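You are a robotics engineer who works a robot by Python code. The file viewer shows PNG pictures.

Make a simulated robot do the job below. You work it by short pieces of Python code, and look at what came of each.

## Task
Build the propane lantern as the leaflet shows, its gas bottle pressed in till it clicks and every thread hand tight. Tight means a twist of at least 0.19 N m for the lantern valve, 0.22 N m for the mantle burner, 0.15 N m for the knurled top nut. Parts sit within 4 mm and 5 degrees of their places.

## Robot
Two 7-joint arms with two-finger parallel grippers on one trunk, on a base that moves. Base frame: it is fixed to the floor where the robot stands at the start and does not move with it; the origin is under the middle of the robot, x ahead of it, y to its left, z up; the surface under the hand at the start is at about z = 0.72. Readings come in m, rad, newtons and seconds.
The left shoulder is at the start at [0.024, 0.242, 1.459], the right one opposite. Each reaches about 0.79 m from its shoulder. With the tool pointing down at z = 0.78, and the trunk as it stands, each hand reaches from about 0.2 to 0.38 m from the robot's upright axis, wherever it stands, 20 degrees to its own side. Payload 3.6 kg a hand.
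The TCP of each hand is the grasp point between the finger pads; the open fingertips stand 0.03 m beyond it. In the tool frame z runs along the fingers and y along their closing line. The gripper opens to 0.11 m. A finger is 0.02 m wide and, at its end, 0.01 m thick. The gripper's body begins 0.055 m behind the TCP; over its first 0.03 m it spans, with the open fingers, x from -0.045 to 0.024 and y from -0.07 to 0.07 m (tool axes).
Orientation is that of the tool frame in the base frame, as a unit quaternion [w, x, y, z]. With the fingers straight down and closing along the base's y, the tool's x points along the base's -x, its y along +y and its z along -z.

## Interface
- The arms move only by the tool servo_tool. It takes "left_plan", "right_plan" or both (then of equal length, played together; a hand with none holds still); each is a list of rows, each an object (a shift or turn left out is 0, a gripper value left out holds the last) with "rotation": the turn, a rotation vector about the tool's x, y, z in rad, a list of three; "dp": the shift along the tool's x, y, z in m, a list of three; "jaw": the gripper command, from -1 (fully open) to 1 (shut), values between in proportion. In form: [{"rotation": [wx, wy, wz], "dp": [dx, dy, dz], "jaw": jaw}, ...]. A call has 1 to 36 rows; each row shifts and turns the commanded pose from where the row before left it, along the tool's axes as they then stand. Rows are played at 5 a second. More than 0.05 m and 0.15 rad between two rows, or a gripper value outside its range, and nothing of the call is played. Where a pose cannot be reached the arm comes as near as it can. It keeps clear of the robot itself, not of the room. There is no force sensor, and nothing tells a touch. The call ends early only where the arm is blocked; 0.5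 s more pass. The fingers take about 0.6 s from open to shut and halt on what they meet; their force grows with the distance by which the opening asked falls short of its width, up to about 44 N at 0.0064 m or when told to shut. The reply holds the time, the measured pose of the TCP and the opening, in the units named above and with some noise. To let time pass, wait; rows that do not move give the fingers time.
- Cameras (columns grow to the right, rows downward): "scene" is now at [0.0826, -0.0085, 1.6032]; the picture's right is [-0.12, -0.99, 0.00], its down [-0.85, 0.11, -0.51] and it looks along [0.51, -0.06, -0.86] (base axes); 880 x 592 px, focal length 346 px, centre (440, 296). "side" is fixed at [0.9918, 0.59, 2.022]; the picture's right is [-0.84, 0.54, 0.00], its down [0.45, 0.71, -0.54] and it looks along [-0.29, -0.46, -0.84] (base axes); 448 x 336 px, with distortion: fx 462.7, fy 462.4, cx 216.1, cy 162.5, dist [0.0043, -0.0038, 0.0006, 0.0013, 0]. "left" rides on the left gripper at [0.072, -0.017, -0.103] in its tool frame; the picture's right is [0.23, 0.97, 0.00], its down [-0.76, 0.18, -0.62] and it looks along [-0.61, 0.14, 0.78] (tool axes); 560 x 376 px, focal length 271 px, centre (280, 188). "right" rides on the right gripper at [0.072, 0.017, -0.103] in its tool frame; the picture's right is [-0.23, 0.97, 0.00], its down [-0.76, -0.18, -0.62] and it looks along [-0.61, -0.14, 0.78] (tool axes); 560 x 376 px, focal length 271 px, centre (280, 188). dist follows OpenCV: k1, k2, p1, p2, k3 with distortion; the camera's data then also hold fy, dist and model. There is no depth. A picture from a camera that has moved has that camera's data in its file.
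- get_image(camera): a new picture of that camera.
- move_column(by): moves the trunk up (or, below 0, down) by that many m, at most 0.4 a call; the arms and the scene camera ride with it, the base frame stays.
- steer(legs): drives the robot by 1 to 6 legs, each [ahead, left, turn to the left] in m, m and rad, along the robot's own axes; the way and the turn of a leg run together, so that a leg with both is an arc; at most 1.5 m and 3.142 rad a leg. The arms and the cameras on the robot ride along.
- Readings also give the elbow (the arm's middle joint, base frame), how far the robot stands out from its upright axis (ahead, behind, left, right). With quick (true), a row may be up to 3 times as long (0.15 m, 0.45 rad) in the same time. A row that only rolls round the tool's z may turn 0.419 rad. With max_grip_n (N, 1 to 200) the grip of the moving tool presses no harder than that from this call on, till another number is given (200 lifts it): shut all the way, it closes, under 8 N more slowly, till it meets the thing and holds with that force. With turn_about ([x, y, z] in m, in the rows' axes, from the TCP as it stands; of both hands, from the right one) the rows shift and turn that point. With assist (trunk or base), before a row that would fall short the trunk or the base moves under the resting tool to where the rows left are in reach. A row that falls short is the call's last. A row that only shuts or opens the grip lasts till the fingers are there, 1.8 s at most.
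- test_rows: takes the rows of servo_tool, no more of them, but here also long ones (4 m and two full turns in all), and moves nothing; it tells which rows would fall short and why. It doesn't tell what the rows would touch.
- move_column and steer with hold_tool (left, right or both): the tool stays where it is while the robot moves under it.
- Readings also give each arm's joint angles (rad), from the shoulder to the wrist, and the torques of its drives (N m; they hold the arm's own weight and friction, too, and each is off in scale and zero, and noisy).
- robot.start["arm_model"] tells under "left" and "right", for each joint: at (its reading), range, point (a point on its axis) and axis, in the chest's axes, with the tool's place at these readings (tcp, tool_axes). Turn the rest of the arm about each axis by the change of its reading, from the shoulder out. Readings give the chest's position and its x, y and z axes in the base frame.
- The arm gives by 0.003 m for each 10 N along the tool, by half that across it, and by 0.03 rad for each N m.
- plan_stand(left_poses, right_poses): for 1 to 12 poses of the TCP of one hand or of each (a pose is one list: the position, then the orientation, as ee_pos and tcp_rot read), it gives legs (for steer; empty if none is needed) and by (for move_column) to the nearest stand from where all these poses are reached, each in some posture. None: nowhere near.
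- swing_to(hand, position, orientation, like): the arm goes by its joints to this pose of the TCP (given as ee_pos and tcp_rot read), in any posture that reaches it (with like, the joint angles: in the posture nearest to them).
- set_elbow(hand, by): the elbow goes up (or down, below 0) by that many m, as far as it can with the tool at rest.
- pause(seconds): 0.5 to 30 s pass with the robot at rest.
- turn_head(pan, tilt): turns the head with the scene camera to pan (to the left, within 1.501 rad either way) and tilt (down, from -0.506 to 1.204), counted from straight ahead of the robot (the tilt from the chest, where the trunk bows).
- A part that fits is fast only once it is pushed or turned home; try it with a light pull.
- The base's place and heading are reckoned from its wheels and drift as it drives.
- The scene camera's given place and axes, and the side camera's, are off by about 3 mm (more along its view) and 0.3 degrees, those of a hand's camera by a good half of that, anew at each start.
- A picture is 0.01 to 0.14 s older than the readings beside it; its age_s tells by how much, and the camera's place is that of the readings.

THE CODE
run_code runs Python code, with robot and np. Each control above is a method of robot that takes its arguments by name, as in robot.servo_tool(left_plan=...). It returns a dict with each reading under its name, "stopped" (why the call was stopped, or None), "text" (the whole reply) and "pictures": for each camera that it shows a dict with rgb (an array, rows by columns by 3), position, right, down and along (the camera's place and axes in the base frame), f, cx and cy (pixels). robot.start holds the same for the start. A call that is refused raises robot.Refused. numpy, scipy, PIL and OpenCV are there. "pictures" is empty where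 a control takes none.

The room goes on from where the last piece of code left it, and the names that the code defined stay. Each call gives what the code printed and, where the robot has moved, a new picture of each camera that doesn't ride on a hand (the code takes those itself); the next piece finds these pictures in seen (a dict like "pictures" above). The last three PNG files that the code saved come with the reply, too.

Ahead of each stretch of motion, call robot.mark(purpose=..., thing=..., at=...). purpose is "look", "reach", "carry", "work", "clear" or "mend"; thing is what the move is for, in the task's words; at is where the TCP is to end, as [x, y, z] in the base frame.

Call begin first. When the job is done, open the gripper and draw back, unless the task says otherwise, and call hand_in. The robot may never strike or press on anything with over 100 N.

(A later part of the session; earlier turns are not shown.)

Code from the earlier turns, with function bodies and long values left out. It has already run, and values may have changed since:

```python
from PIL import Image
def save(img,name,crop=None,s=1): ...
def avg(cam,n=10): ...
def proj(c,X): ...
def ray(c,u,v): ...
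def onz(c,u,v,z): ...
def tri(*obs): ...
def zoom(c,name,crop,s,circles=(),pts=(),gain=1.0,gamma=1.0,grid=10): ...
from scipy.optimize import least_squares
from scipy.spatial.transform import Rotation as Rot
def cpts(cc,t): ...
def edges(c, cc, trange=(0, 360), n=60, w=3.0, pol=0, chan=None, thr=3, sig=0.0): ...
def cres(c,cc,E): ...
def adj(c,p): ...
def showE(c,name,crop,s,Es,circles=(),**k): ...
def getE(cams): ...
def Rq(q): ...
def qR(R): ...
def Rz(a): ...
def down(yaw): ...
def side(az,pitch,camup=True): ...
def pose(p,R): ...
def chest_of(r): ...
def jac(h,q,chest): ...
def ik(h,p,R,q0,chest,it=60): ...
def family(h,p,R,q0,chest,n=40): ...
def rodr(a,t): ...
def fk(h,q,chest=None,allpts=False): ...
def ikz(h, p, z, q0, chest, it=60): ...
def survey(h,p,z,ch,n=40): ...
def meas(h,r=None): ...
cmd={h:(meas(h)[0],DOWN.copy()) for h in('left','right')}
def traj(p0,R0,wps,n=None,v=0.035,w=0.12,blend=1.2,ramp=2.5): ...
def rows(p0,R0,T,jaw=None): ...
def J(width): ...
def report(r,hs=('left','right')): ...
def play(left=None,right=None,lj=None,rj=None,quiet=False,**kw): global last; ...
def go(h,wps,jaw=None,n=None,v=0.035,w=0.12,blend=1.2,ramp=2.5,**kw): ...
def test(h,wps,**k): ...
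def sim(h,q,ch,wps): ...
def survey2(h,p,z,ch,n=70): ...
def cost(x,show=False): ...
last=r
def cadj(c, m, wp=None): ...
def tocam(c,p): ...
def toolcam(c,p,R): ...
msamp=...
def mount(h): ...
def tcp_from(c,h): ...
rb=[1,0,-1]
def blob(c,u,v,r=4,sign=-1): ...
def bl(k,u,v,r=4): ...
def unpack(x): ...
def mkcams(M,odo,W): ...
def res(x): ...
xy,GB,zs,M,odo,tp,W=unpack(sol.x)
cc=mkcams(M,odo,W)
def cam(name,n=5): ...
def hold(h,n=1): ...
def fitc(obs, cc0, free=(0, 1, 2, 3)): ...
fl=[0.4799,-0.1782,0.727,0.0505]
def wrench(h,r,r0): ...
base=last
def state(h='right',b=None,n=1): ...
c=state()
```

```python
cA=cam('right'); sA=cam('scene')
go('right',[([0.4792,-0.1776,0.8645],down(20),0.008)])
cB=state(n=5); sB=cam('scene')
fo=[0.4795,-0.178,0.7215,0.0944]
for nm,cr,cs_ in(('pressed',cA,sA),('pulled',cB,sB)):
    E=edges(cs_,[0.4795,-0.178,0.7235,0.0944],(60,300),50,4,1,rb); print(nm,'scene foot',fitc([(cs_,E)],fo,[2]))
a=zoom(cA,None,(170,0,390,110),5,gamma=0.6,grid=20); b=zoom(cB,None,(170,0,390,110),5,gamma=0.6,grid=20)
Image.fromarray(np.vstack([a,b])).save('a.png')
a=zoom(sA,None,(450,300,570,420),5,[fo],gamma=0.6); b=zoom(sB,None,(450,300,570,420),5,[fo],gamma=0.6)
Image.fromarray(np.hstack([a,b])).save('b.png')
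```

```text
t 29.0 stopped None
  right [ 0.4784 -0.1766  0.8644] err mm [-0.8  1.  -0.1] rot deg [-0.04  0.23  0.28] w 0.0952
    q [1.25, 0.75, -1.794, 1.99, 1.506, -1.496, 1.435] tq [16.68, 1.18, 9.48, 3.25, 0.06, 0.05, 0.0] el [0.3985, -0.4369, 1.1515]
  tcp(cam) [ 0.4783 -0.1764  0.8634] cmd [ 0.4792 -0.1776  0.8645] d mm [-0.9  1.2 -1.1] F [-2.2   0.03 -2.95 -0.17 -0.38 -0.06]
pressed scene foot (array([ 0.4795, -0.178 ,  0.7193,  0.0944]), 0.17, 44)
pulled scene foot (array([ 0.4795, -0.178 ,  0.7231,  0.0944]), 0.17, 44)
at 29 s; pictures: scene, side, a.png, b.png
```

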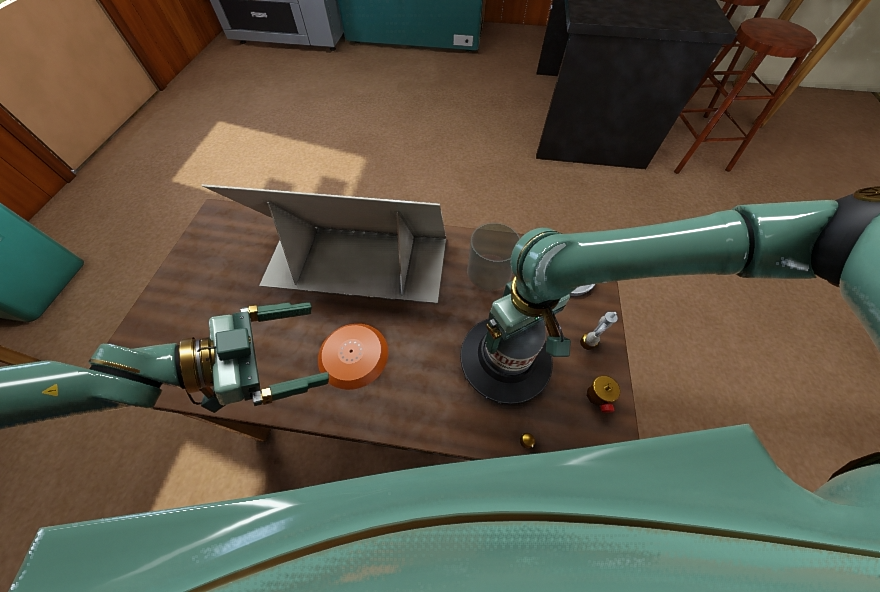

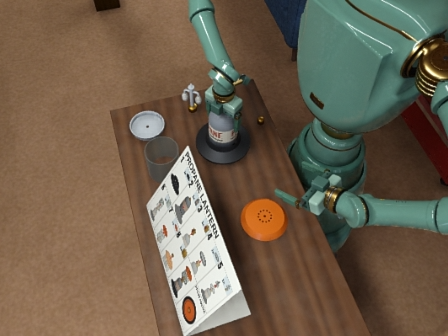

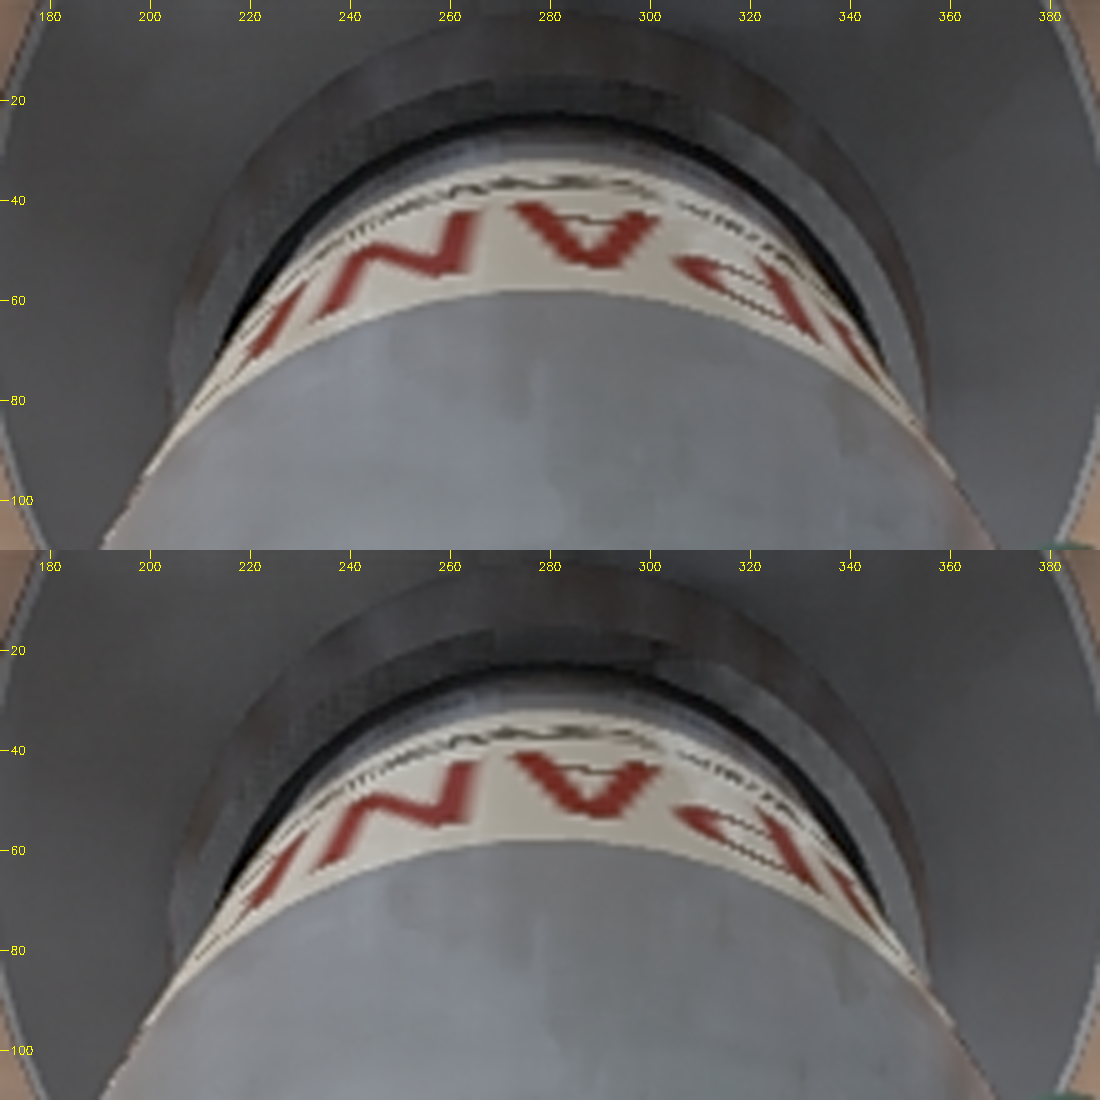

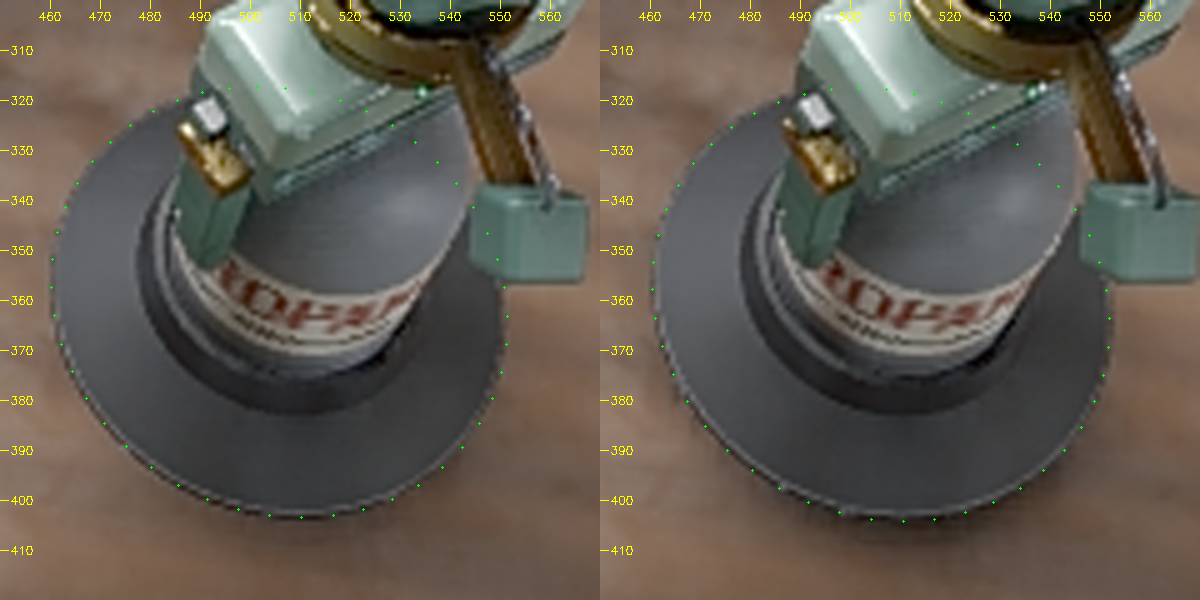

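```python
print('knob',tri((cc['R0'],226.2,40.3),(cc['C4'],607.3,407.8),(cc['S0'],229.7,92.3)))
a=zoom(cc['C4'],None,(580,365,630,420),12,[GB['vdisc'],(*GB['vdisc'][:2],0.7195,0.021)],gamma=0.6); b=zoom(cc['C4'],None,(575,300,625,355),12,[GB['bdisc'],(*GB['bdisc'][:2],0.7195,0.017)],gamma=0.6)
Image.fromarray(np.hstack([a,b])).save('a.png')
ch=chest_of(last)
for az,pt in((-88,8),(-80,8)):
    Rh=side(az,pt,False); ax=np.array([0.4785,-0.1768,0.825]); ph=ax-0.006*Rh[:,2]
    sim('left',np.array(last['left_joint angles']),ch,[(ph-0.22*Rh[:,2]+[0,0,0.02],Rh),(ph-0.1*Rh[:,2],Rh),(ph,Rh)])
sim('right',np.array(last['right_joint angles']),ch,[([0.479,-0.177,0.96],down(20)),([0.3813,-0.3383,0.86],down(13)),([0.3813,-0.3383,0.78],down(13))])
```

```text
knob (array([ 0.3491, -0.3338,  0.7513]), [array([ 0.34, -0.04]), array([-0.19,  0.36]), array([-0.21, -0.2 ])])
   [0.471 0.047 0.876] err 0.0 [ 1.09  0.69 -2.03  1.6   0.29  0.74  0.15] [0.38 0.42 1.11]
   [ 0.475 -0.072  0.84 ] err 0.0 [ 0.96  0.35 -1.94  1.34  0.38  0.63  0.14] [0.4  0.32 1.06]
   [ 0.478 -0.171  0.826] err 0.0 [ 0.91  0.04 -1.93  1.02  0.4   0.62  0.19] [0.39 0.23 1.04]
   [0.44  0.044 0.876] err 0.0 [ 0.89  0.79 -1.86  1.77  0.47  0.54 -0.04] [0.34 0.44 1.09]
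   [ 0.46  -0.073  0.84 ] err 0.0 [ 0.8   0.42 -1.77  1.46  0.56  0.45 -0.06] [0.36 0.34 1.03]
   [ 0.477 -0.171  0.826] err 0.0 [ 0.8   0.09 -1.78  1.12  0.57  0.46 -0.01] [0.37 0.24 1.02]
   [ 0.479 -0.177  0.96 ] err 0.0 [ 1.48  0.81 -1.75  2.17  1.79 -1.66  1.54] [ 0.4  -0.45  1.21]
   [ 0.381 -0.338  0.86 ] err 0.0 [ 1.15  1.36 -1.86  2.25  1.27 -1.25  1.2 ] [ 0.25 -0.54  1.21]
   [ 0.381 -0.338  0.78 ] err 0.0 [ 1.01  1.2  -1.91  2.02  1.08 -1.05  1.2 ] [ 0.28 -0.52  1.17]
at 29 s; pictures: a.png
```

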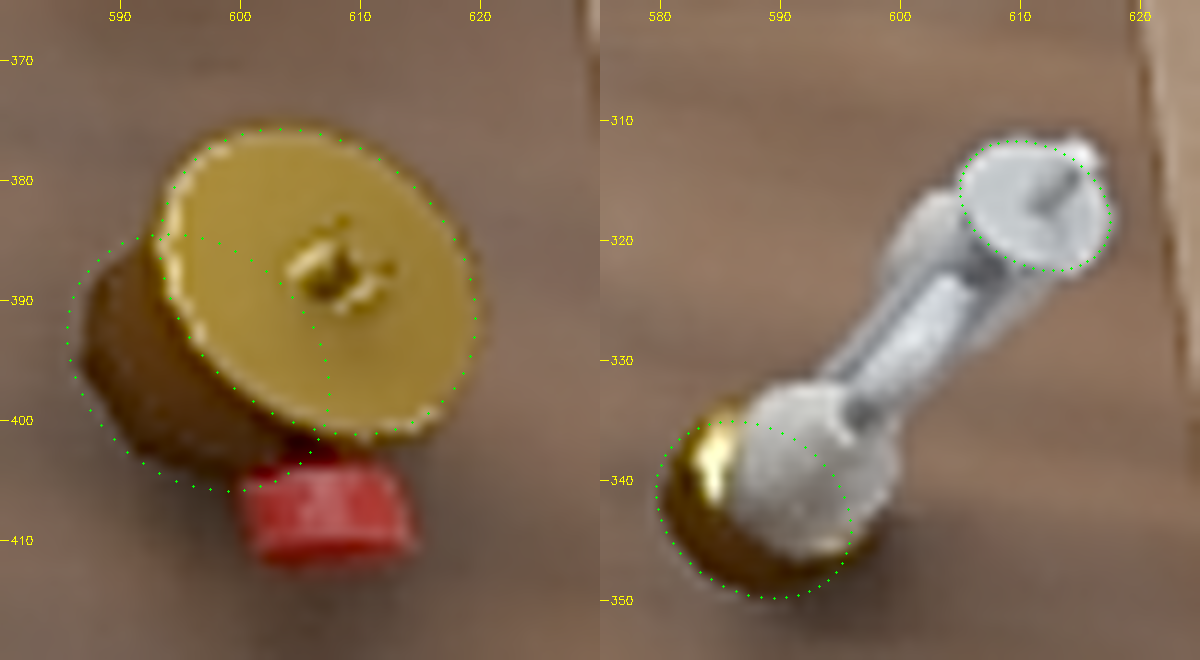

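```python
robot.mark(purpose='clear',thing='gas bottle',at=[0.479,-0.1773,0.96])
T=traj(*cmd['right'],[([0.4792,-0.1776,0.8565],down(20),0.005)]); n=len(T)
T=T+[T[-1]]*3
play(right=T,rj={n+1:-1})
robot.mark(purpose='reach',thing='lantern valve (left hand: gas bottle, to steady it)',at=[0.3813,-0.3383,0.777])
Rh=side(-88,8,False); ax=np.array([0.479,-0.1773,0.825]); ph=ax-0.006*Rh[:,2]
TR=traj(*cmd['right'],[([0.479,-0.1773,0.965],down(20)),([0.41,-0.29,0.955],down(0)),([0.3813,-0.3383,0.87],down(-8))])
TL=traj(*cmd['left'],[(ph-0.22*Rh[:,2]+[0,0,0.02],Rh),(ph-0.105*Rh[:,2],Rh)],n=len(TR))
print(len(TR),robot.test_rows(left_plan=rows(*cmd['left'],TL),right_plan=rows(*cmd['right'],TR))['text'])
```

```text
t 30.7 stopped None
  right [ 0.4794 -0.1775  0.8568] err mm [0.2 0.1 0.3] rot deg [-0.02  0.11  0.28] w 0.11
    q [1.232, 0.747, -1.794, 1.97, 1.485, -1.478, 1.421] tq [12.33, 1.69, 6.03, 2.21, 0.05, -0.02, 0.04] el [0.3957, -0.4324, 1.148]
13 every row is in reach
at 31 s; pictures: scene, side
```

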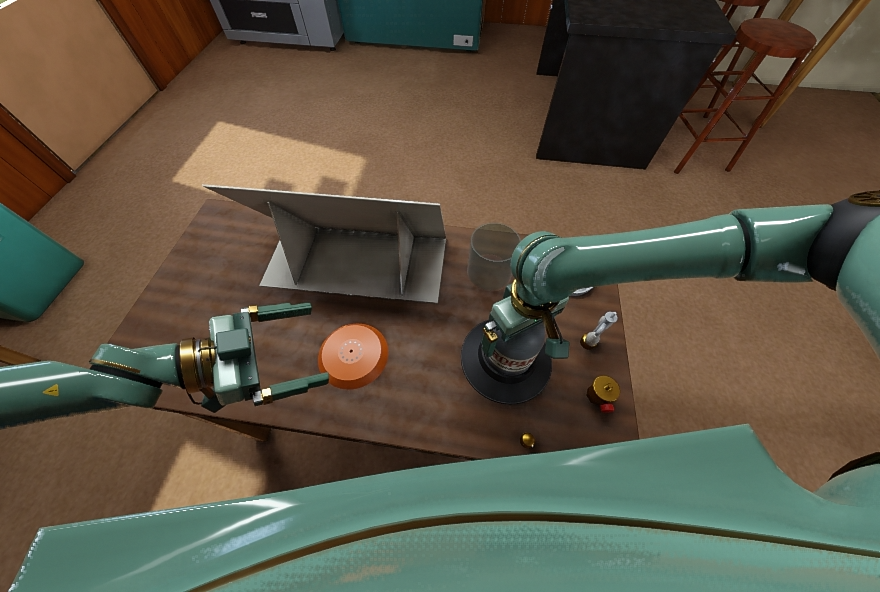

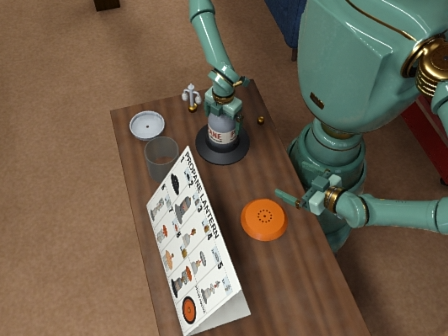

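```python
def boxp(x,y,z,d=0.005):
    g=[np.linspace(a,b,max(2,int(np.ceil((b-a)/d))+1)) for a,b in(x,y,z)]
    X=np.stack(np.meshgrid(*g,indexing='ij'),-1).reshape(-1,3)
    m=np.zeros(len(X),bool)
    for k,(a,b) in enumerate((x,y,z)): m|=np.isclose(X[:,k],a)|np.isclose(X[:,k],b)
    return X[m]
def handpts(h,w):
    P=[]
    for s in(1,-1):
        f=np.vstack([boxp((-.01,.01),(w/2,w/2+.01),(0.005,.03)),boxp((-.011,.011),(w/2,w/2+.015),(-.055,.005))]); f[:,1]*=s; P.append(f)
    P.append(boxp((-.045,.024),(-.07,.07),(-.105,-.055),0.01))
    cy=0.017 if h=='right' else -0.017
    P.append(boxp((.055,.098),(cy-.022,cy+.022),(-.13,-.088),0.01))
    t=np.linspace(0,2*np.pi,24); P+= [np.stack([r*np.cos(t),r*np.sin(t),z+0*t],1) for z,r in((-.11,.04),(-.13,.04),(-.15,.05),(-.17,.06),(-.19,.065),(-.22,.06))]
    return np.vstack(P)
AX=np.array([0.4792,-0.1775])
OB={'foot':[(*AX,0.7195,0.726,0.095),(*AX,0.72,0.745,0.07),(*AX,0.72,0.761,0.056)],'bottle':[(*AX,0.72,0.865,0.0486),(*AX,0.72,0.88,0.041),(*AX,0.72,0.893,0.026),(*AX,0.72,0.907,0.012)],
'valve':[(0.3813,-0.3383,0.72,0.767,0.024),(0.3813,-0.3383,0.72,0.784,0.004),(0.349,-0.334,0.74,0.763,0.013)],'burner':[(0.4915,-0.3603,0.72,0.82,0.04),(0.4915,-0.3603,0.72,0.838,0.0115),(0.4915,-0.3603,0.72,0.854,0.003)],
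'tray':[(0.6662,-0.3765,0.72,0.734,0.061)],'glass':[(0.7011,-0.1891,0.72,0.831,0.0545)],'cap':[(0.5283,0.1367,0.72,0.741,0.073)],'nut':[(0.3172,-0.1794,0.72,0.738,0.012)]}
LF=np.array([[0.668,-0.0633,0.9855],[0.7662,0.3413,0.9822],[0.855,0.32,0.72],[0.757,-0.085,0.72]])
leafpts=np.array([LF[0]*(1-a)*(1-b)+LF[1]*a*(1-b)+LF[2]*a*b+LF[3]*(1-a)*b for a in np.linspace(0,1,22) for b in np.linspace(0,1,15)]+[[0.631+0.099*a+0.03*b,-0.054+0.408*a,0.72+0.26*b] for a in(0.2,0.8) for b in np.linspace(0,0.9,14)])
from scipy.spatial import cKDTree
leaftree=cKDTree(leafpts)
def clear(h,T,w,extra=None,skip=(),show=0.05):
    out={}; ws=w if isinstance(w,(list,np.ndarray)) else [w]*len(T); prev=cmd[h]
    for i,(p,R) in enumerate(T):
        hp=handpts(h,ws[i])
        if extra is not None: hp=np.vstack([hp,extra])
        for pp,RR in(((p+prev[0])/2,prev[1]@Rot.from_rotvec(Rot.from_matrix(prev[1].T@R).as_rotvec()/2).as_matrix()),(p,R)):
            X=hp@RR.T+pp; D={'table':(X[:,2]-0.7195).min(),'leaflet':leaftree.query(X[::3])[0].min()}
            for n,cs in OB.items():
                if n in skip: continue
                ds=[]
                for x,y,z0,z1,r in cs:
                    a=np.hypot(X[:,0]-x,X[:,1]-y)-r; b=np.maximum(X[:,2]-z1,z0-X[:,2])
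                    ds.append((np.hypot(np.maximum(a,0),np.maximum(b,0))+np.minimum(np.maximum(a,b),0)).min())
                D[n]=min(ds)
            for n,d in D.items():
                if d<out.get(n,(show,))[0]: out[n]=(round(float(d),4),i)
        prev=(p,R)
    print(h,len(T),'rows; clearance',out)
clear('right',TR,0.11)
TR=traj(*cmd['right'],[([0.479,-0.1773,0.99],down(20)),([0.41,-0.29,0.975],down(0)),([0.3813,-0.3383,0.87],down(-8))],blend=0.8,v=0.03)
clear('right',TR,0.11)
TL=traj(*cmd['left'],[(ph-0.22*Rh[:,2]+[0,0,0.02],Rh),(ph-0.105*Rh[:,2],Rh)],n=len(TR))
clear('left',TL,0.11)
print([np.round(p,3) for p,R in TR[:8]])
```

```text
right 13 rows; clearance {'bottle': (0.006, 2)}
right 16 rows; clearance {'bottle': (0.0063, 0)}
left 16 rows; clearance {'cap': (0.0221, 15), 'table': (0.0361, 15), 'bottle': (0.0476, 15)}
[array([ 0.479, -0.178,  0.862]), array([ 0.479, -0.178,  0.879]), array([ 0.479, -0.177,  0.908]), array([ 0.479, -0.178,  0.936]), array([ 0.478, -0.179,  0.962]), array([ 0.473, -0.187,  0.98 ]), array([ 0.462, -0.204,  0.985]), array([ 0.448, -0.228,  0.983])]
at 31 s; pictures: none, as the robot has not moved
```

```python
play(left=TL,right=TR,rj={8:J(0.08)})
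cr=cam('right'); cl=cam('left'); cs=cam('scene'); print(cr['tcp'][0],cl['tcp'][0])
vd=GB['vdisc']
E=edges(cr,vd,(0,360),60,4,-1); print('valve',fitc([(cr,E)],vd,[0,1,3]),fitc([(cr,E),(cc['R0'],edges(cc['R0'],vd,(0,360),60,3,-1)),(cs,edges(cs,vd,(0,360),60,2,-1))],vd))
nk=[*AX,0.906,0.0107]; E=edges(cs,nk,(0,360),40,2,-1); print('neck',fitc([(cs,E)],nk,[0,1,3]))
lb=[*AX,0.8403,0.0486]; E=edges(cs,lb,(110,230),40,2,1); print('label',fitc([(cs,E)],lb,[0,1]))
zoom(cr,'a.png',(130,0,430,260),4,[vd],gamma=0.7,grid=20)
zoom(cl,'b.png',(0,0,560,260),2.5,[lb,nk],gamma=0.8,grid=20)
```

```text
t 35.1 stopped None
  left [ 0.4771 -0.0658  0.84  ] err mm [ 1.9  1.6 -0.4] rot deg [0.26 0.08 0.19] w 0.1101
    q [0.958, 0.363, -1.93, 1.335, 0.363, 0.637, 0.155] tq [11.31, 0.03, 5.49, 3.43, 0.33, 0.92, 0.04] el [0.3946, 0.3282, 1.052]
  right [ 0.381  -0.3365  0.8716] err mm [-0.3  1.8  1.6] rot deg [0.12 0.11 0.09] w 0.08
    q [1.187, 1.377, -1.881, 2.281, 1.29, -1.269, 1.574] tq [7.02, 3.49, 4.83, 2.5, 0.07, -0.06, 0.05] el [0.2438, -0.5428, 1.2068]
[ 0.3817 -0.3367  0.8722] [ 0.4772 -0.0667  0.8402]
valve (array([ 0.3827, -0.3387,  0.7668,  0.0237]), 0.07, 60) (array([ 0.3819, -0.3384,  0.7676,  0.0237]), 0.38, 171)
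neck (array([ 0.4789, -0.1776,  0.906 ,  0.0105]), 0.1, 40)
label (array([ 0.4796, -0.1774,  0.8403,  0.0486]), 0.15, 39)
at 35 s; pictures: scene, side, a.png, b.png
```

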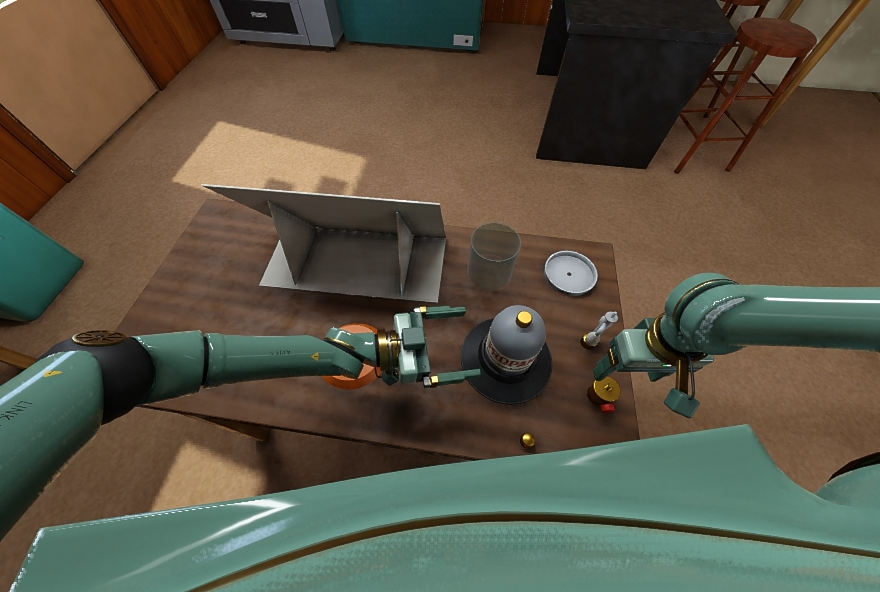

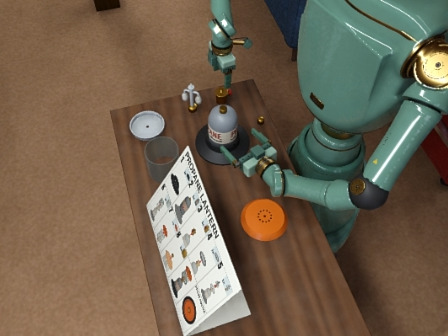

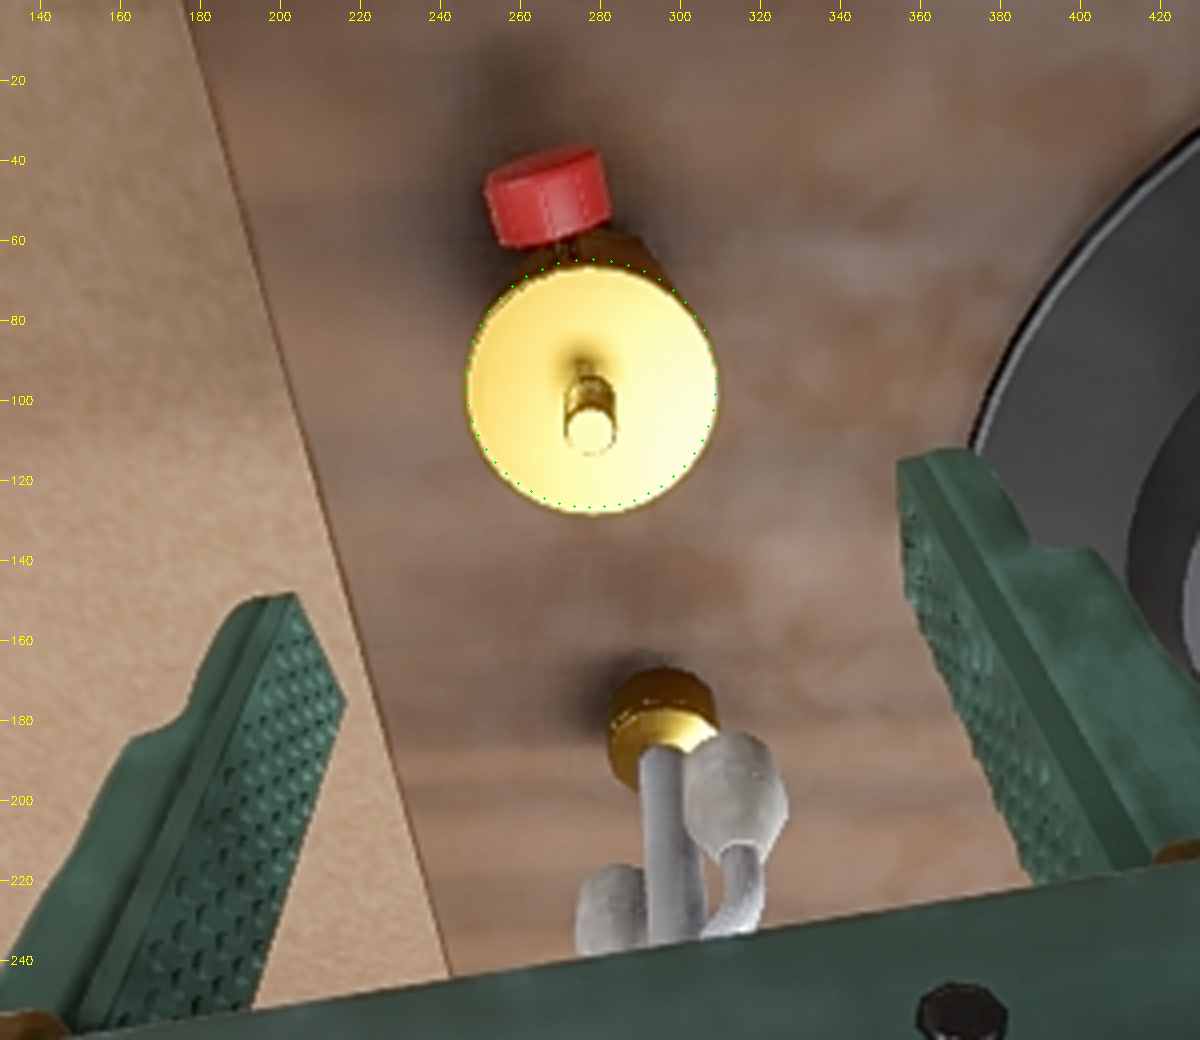

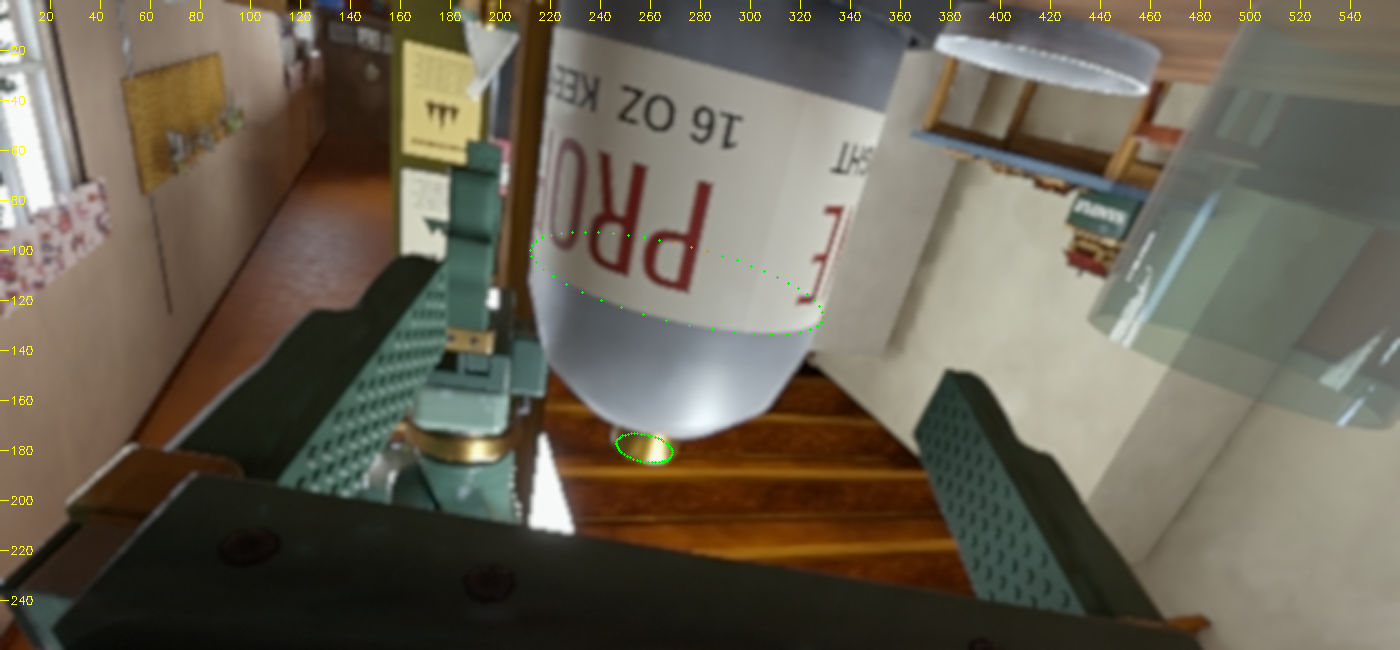

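```python
ax=np.array([0.4794,-0.1775,0.825]); ph=ax-0.006*Rh[:,2]-[0.0018,0.0008,0]
TR=traj(*cmd['right'],[([0.3821,-0.3392,0.83],down(-8)),([0.3821,-0.3392,0.777],down(-8),0.018)],v=0.025)
TL=traj(*cmd['left'],[(ph,Rh)],n=len(TR))
clear('right',TR,0.08); clear('left',TL,0.11)
play(left=TL,right=TR)
cr=cam('right'); cl=cam('left',1); print(cr['tcp'][0],cl['tcp'][0])
vd=[0.3822,-0.3385,0.7675,0.0237]
E=edges(cr,vd,(0,360),60,5,-1); print('valve',fitc([(cr,E)],vd,[0,1,2]))
zoom(cr,'a.png',(130,0,430,260),4,[vd],gamma=0.7,grid=20)
```

```text
right 8 rows; clearance {'valve': (0.0152, 5), 'burner': (0.0289, 7), 'table': (0.0275, 7), 'foot': (0.0488, 7)}
left 8 rows; clearance {'table': (0.0215, 7), 'bottle': (0.0048, 7), 'cap': (0.0225, 0), 'foot': (0.0187, 7)}
t 37.2 stopped None
  left [ 0.479  -0.1712  0.8245] err mm [ 1.6  1.2 -1.3] rot deg [0.26 0.08 0.19] w 0.1101
    q [0.888, 0.028, -1.911, 0.984, 0.36, 0.635, 0.213] tq [11.69, -3.91, 4.79, 2.93, 0.28, 0.96, 0.07] el [0.3892, 0.2254, 1.0323]
  right [ 0.3818 -0.3377  0.777 ] err mm [-0.3  1.5  0. ] rot deg [0.12 0.11 0.09] w 0.08
    q [1.021, 1.178, -1.944, 1.993, 1.066, -1.021, 1.571] tq [8.05, 5.3, 4.03, 2.72, 0.04, -0.06, 0.08] el [0.2799, -0.52, 1.1628]
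[ 0.3823 -0.3375  0.7774] [ 0.4785 -0.1704  0.8235]
valve (array([ 0.3827, -0.3385,  0.7668,  0.0237]), 0.16, 59)
at 37 s; pictures: scene, side, a.png
```

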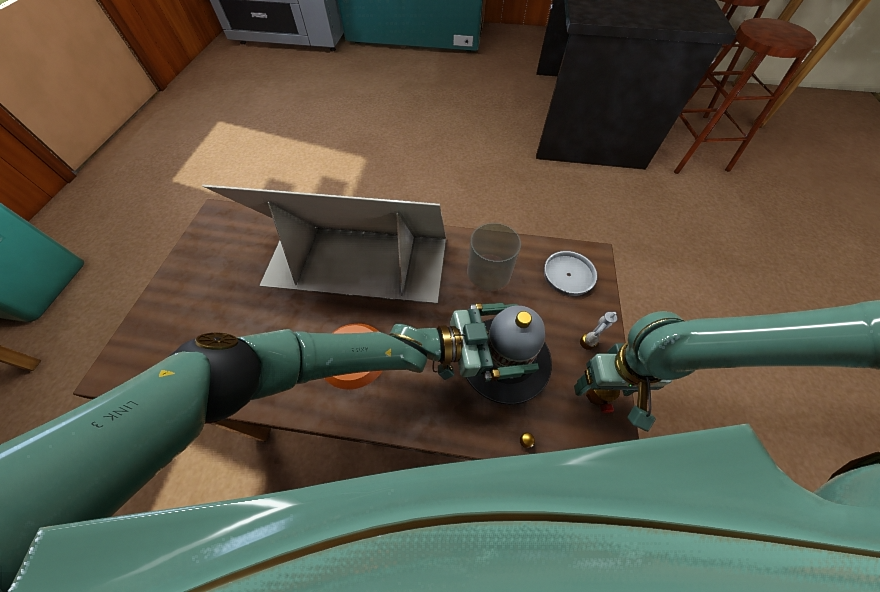

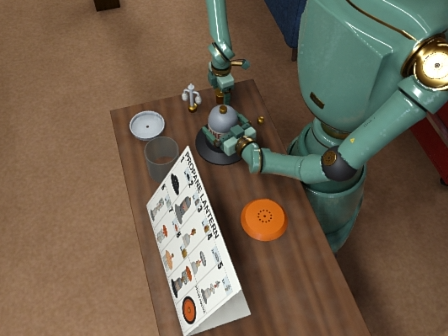

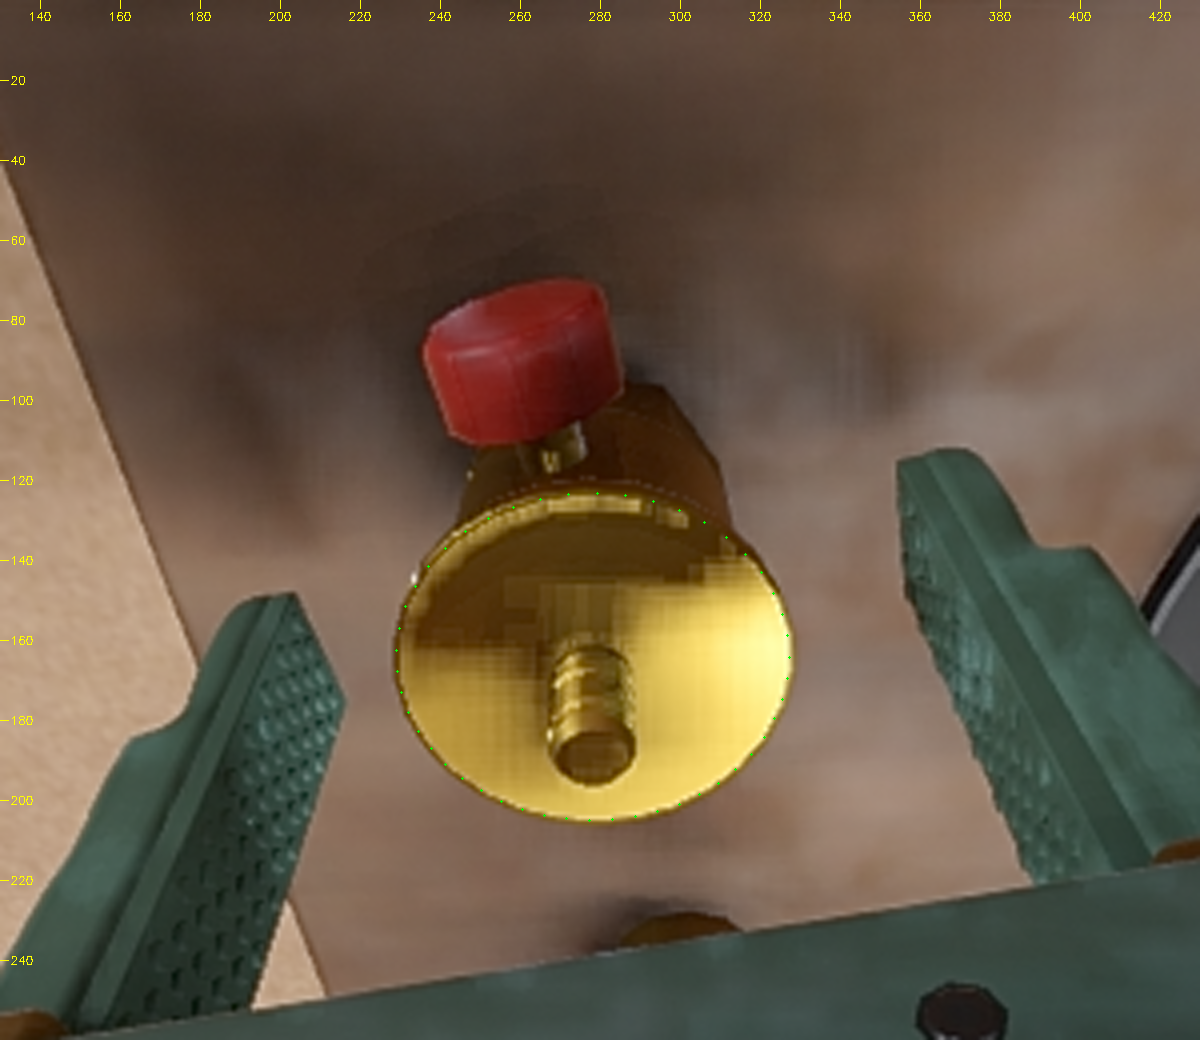

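```python
play(left=hold('left'),right=hold('right'),lj=1,rj=1,max_grip_n=30)
cr=cam('right'); cl=cam('left',1); cs=cam('scene'); print(cr['tcp'][0],cl['tcp'][0])
baseL=last
def tcam(c): return toolcam(c,*c['tcp'])
ct=tcam(cr); vt=[0,0,0.0105,0.0237]
E=edges(ct,vt,(130,230),30,5,-1); E2=edges(ct,vt,(-50,50),30,5,-1); print('valve in tool',fitc([(ct,E),(ct,E2)],vt,[0,1]))
E=edges(cs,nk,(0,360),40,2,-1); print('neck',fitc([(cs,E)],nk,[0,1,3]))
zoom(ct,'a.png',(200,50,360,230),5,[vt,(0,0,-0.0055,0.004),(0,0,0.058,0.0195)],gamma=0.7,grid=20)
crv=cr
wps=[([0.3821,-0.3392,0.85],down(-8)),([0.39,-0.32,0.95],down(70)),([0.42,-0.265,1.005],down(150)),([0.465,-0.2,1.005],down(230)),([0.4792,-0.178,0.985],down(268))]
TR=traj(*cmd['right'],wps,w=0.27,v=0.03)
vpts=np.vstack([cpts([0,0,0.058,0.02],np.linspace(0,6.28,16)),boxp((.027,.041),(-.011,.011),(.015,.038))])
clear('right',TR,0.047,vpts,skip=('valve',))
print(robot.test_rows(right_plan=rows(*cmd['right'],TR))['text'])
q=sim('right',np.array(last['right_joint angles']),chest_of(last),wps)
```

```text
t 38.7 stopped None
  left [ 0.4788 -0.1707  0.825 ] err mm [ 1.4  1.7 -0.8] rot deg [ 0.08  0.27 -0.09] w 0.0954
    q [0.888, 0.026, -1.911, 0.984, 0.358, 0.635, 0.215] tq [11.89, -2.26, 4.44, 1.94, 0.06, 0.8, -0.13] el [0.3892, 0.2254, 1.0323]
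  right [ 0.3819 -0.3377  0.7775] err mm [-0.2  1.5  0.5] rot deg [0.24 0.1  0.09] w 0.0474
    q [1.021, 1.18, -1.943, 1.995, 1.068, -1.019, 1.567] tq [6.61, 5.23, 3.18, 2.62, 0.25, -0.13, 0.04] el [0.2799, -0.52, 1.1628]
[ 0.3824 -0.3376  0.7778] [ 0.4797 -0.1709  0.8238]
valve in tool (array([ 0.0002, -0.0007,  0.0105,  0.0237]), 0.2, 59)
neck (array([ 0.4792, -0.1775,  0.906 ,  0.0105]), 0.08, 40)
right 23 rows; clearance {'table': (0.0024, 0), 'burner': (0.0302, 0), 'bottle': (0.0214, 22)}
every row is in reach
   [ 0.382 -0.339  0.85 ] err 0.0 [ 1.16  1.34 -1.91  2.23  1.24 -1.21  1.56] [ 0.25 -0.54  1.2 ]
   [ 0.39 -0.32  0.95] err 0.0 [ 1.41  1.44 -1.82  2.45  1.6  -1.53  0.3 ] [ 0.24 -0.55  1.23]
   [ 0.42  -0.265  1.005] err 0.0 [ 1.54  1.23 -1.71  2.46  1.88 -1.74 -0.84] [ 0.3  -0.53  1.24]
   [ 0.465 -0.2    1.005] err 0.0 [ 1.48  0.93 -1.6   2.28  1.95 -1.83 -2.08] [ 0.38 -0.47  1.22]
   [ 0.479 -0.178  0.985] err 0.0 [ 1.38  0.83 -1.55  2.2   1.9  -1.86 -2.72] [ 0.39 -0.45  1.19]
at 39 s; pictures: scene, side, a.png
```

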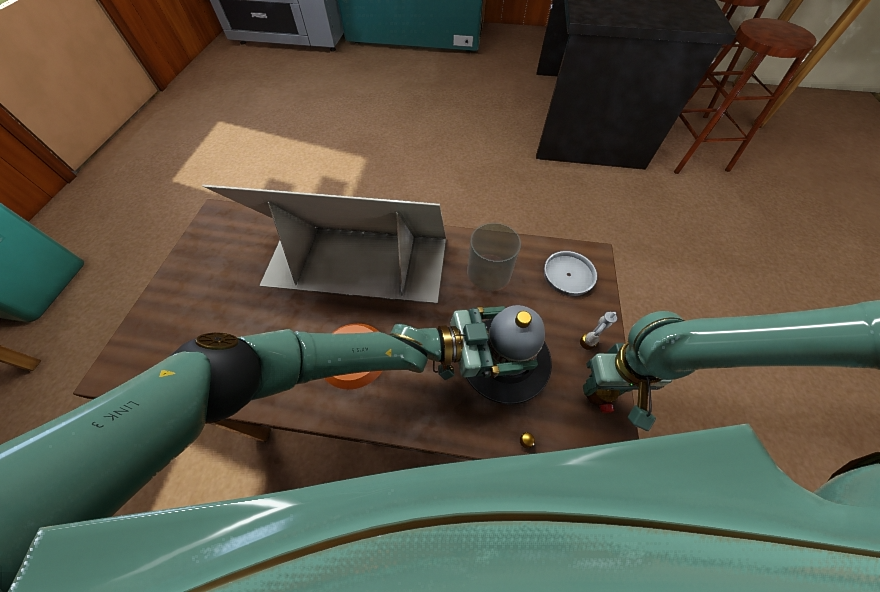

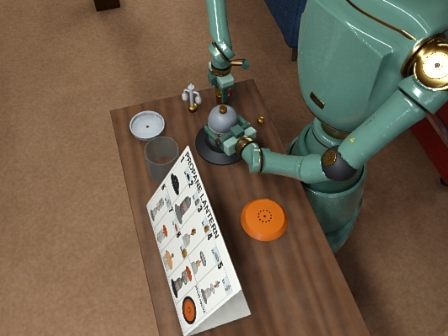

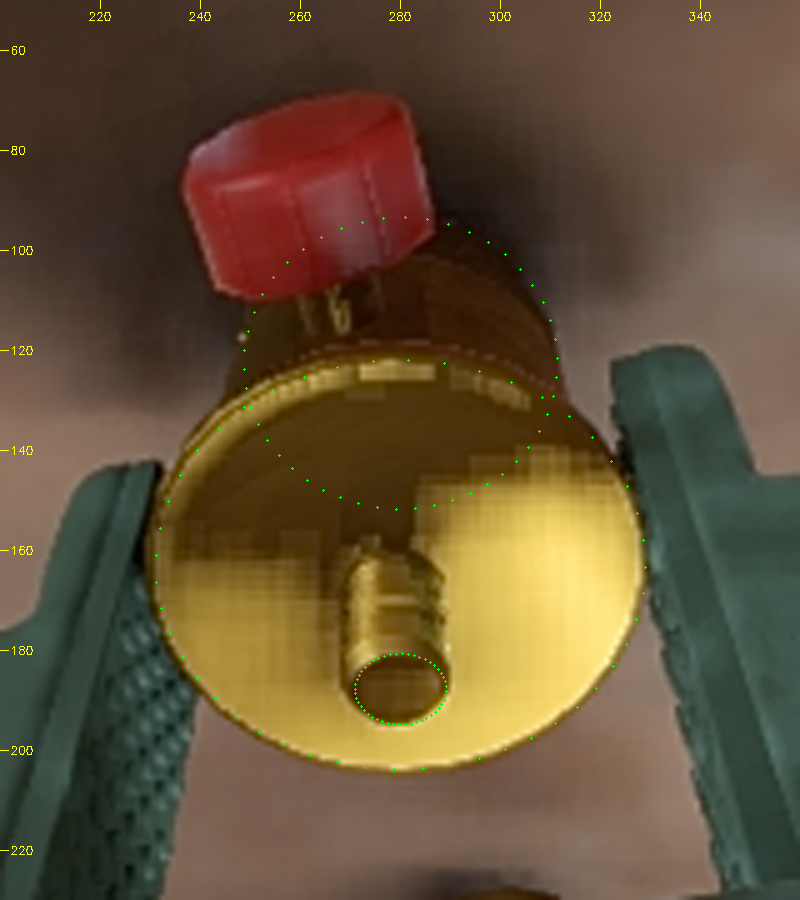

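```python
robot.mark(purpose='carry',thing='lantern valve',at=[0.4792,-0.1775,0.965])
wps=[([0.3821,-0.3392,0.85],down(-8)),([0.42,-0.32,0.94],down(60)),([0.455,-0.265,1.0],down(145)),([0.475,-0.2,1.005],down(230)),([0.4788,-0.1785,0.982],down(270))]
TR=traj(*cmd['right'],wps,w=0.27,v=0.03)
clear('right',TR,0.047,vpts,skip=('valve',))
play(right=TR,quick=True)
cr=cam('right'); cs=cam('scene'); p,R=cr['tcp']; print(p,R[:,2]); base=last
ct=tcam(cr); E=edges(ct,vt,(130,230),30,5,-1); E2=edges(ct,vt,(-50,50),30,5,-1); print('valve in tool',fitc([(ct,E),(ct,E2)],vt,[0,1]))
vb=p+R@[0,0,0.058]
zoom(cr,'a.png',(180,0,380,230),5,[nk,(*AX,0.861,0.0486),(*vb,0.0195)],gamma=0.7,grid=20)
zoom(cs,'b.png',(480,250,580,360),10,[nk,(*vb,0.0195)],gamma=0.7)
```

```text
right 23 rows; clearance {'table': (0.0024, 0), 'burner': (0.0302, 0), 'bottle': (0.0184, 22)}
t 43.7 stopped None
  right [ 0.4795 -0.1763  0.9822] err mm [0.7 2.2 0.2] rot deg [0.24 0.08 0.  ] w 0.0474
    q [1.395, 0.834, -1.587, 2.192, 1.869, -1.81, -2.777] tq [13.06, 0.2, 6.76, 1.26, -0.05, -0.1, 0.09] el [0.3946, -0.4528, 1.1968]
[ 0.4799 -0.1772  0.9823] [-0.0014  0.0052 -1.    ]
valve in tool (array([ 0.0007, -0.0002,  0.0105,  0.0237]), 0.14, 38)
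at 44 s; pictures: scene, side, a.png, b.png
```

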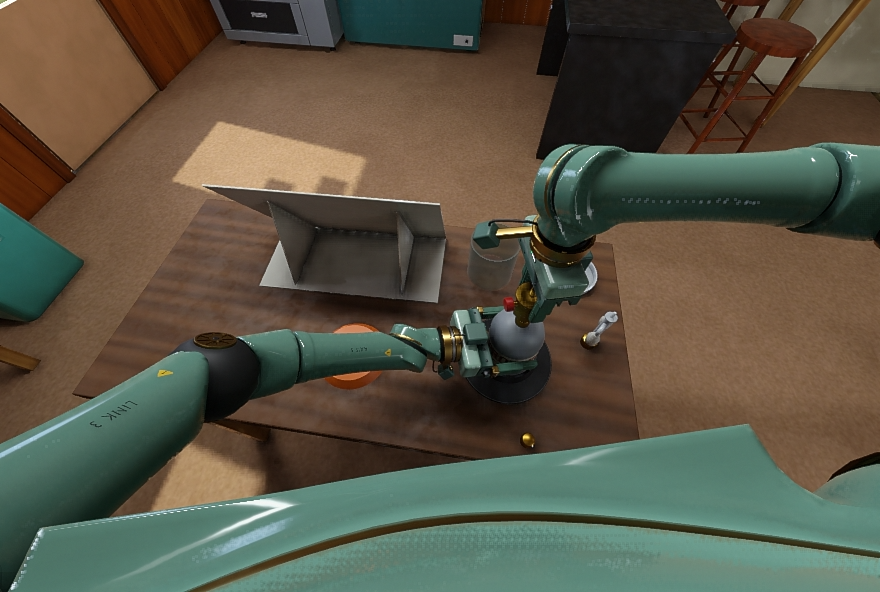

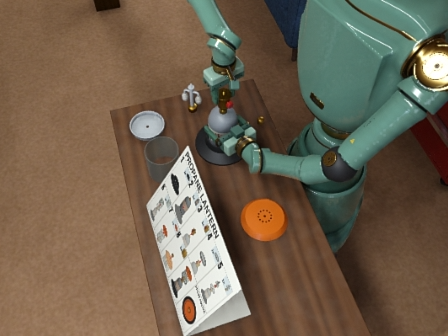

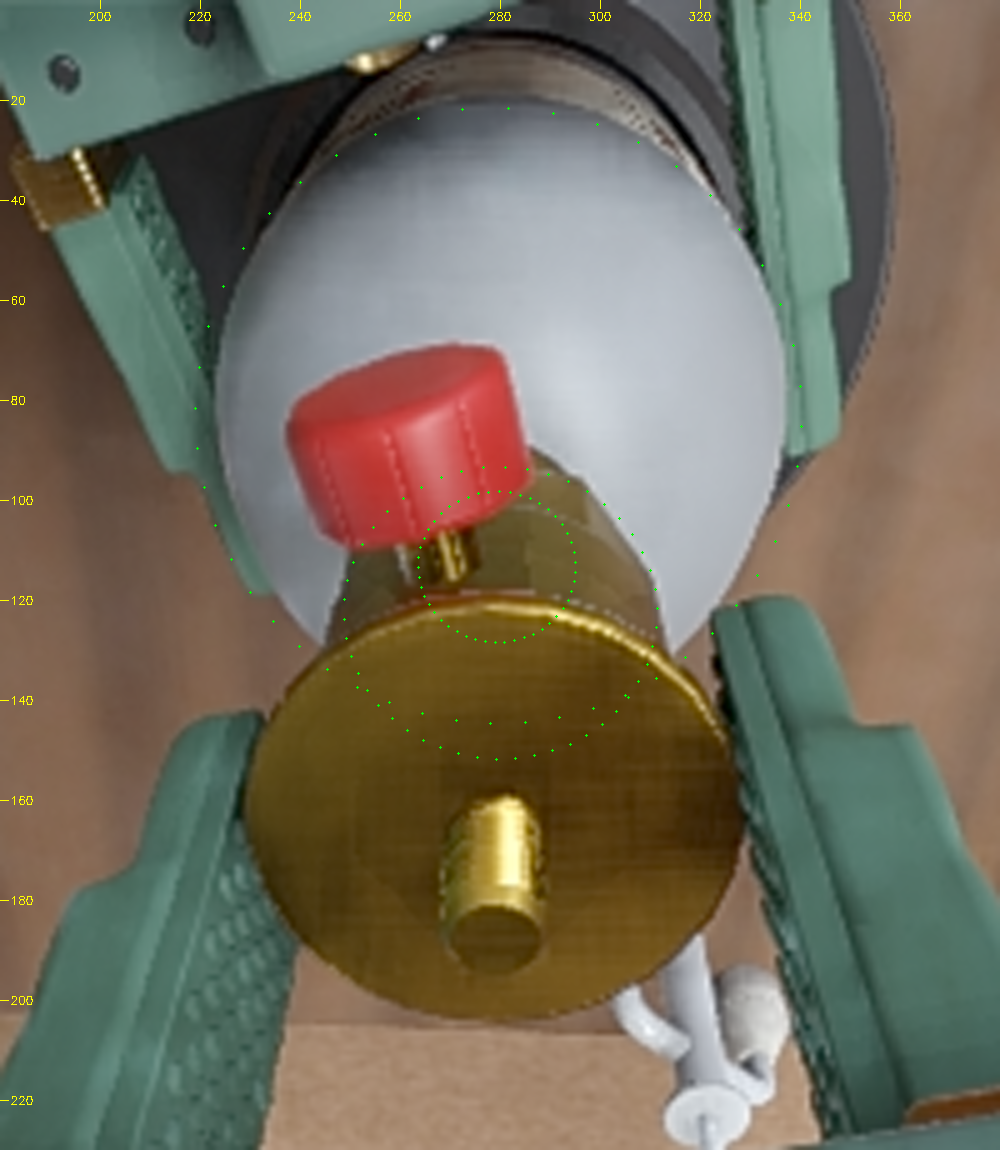

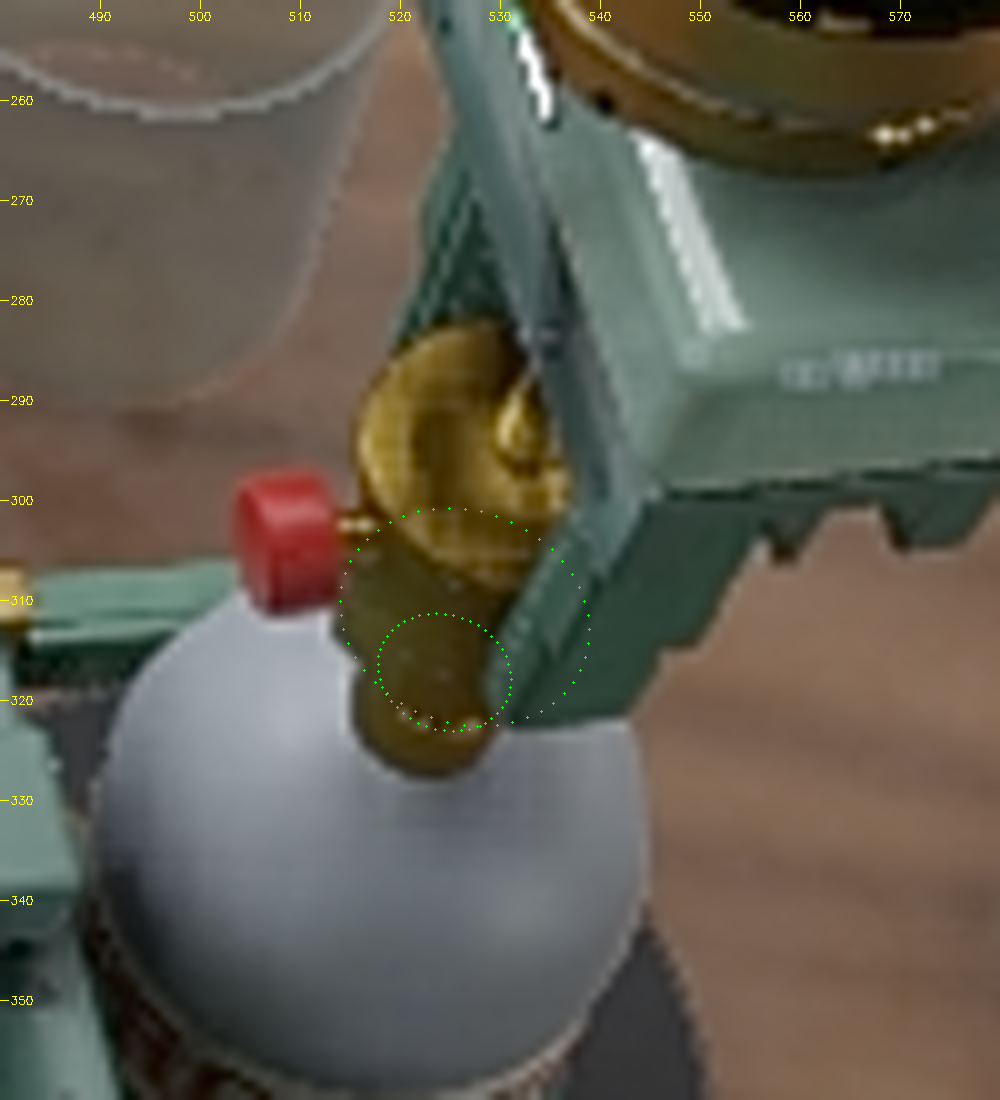

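```python
E=edges(cr,lb,(55,150),40,3,1,rb); print('label via right cam',fitc([(cr,E)],lb,[0,1]))
fo=[*AX,0.7225,0.0935]
E=edges(cr,GB['frim'],(70,130),30,3,-1); print(fitc([(cr,E)],GB['frim'],[1]))
vd=[*(p+R@[0,0,0.0105]),0.0237]; E=edges(cs,vd,(40,150),30,2.5,-1,[1,0,-1]); print('valve disc via scene',np.array(vd),fitc([(cs,E)],vd,[0,1]))
E=edges(cs,lb,(110,230),40,2,1); print('label via scene',fitc([(cs,E)],lb,[0,1]))
bd=GB['bdisc']; E=edges(cr,bd,(0,360),40,3,-1); print('burner disc',np.array(bd),fitc([(cr,E)],bd,[0,1]))
print(mount('right')['position'],len(msamp['right']))
```

```text
label via right cam (array([ 0.4794, -0.1784,  0.8403,  0.0486]), 0.08, 21)
(array([ 0.4799, -0.1795,  0.7602,  0.0552]), 0.61, 4)
valve disc via scene [ 0.4799 -0.1772  0.9718  0.0237] (array([ 0.4815, -0.1758,  0.9718,  0.0237]), 0.16, 30)
label via scene (array([ 0.4802, -0.1767,  0.8403,  0.0486]), 0.14, 33)
burner disc [ 0.4915 -0.3603  0.8371  0.0112] (array([ 0.4905, -0.361 ,  0.8371,  0.0112]), 0.18, 32)
[ 0.0721  0.017  -0.1029] 15
at 44 s; pictures: none, as the robot has not moved
```

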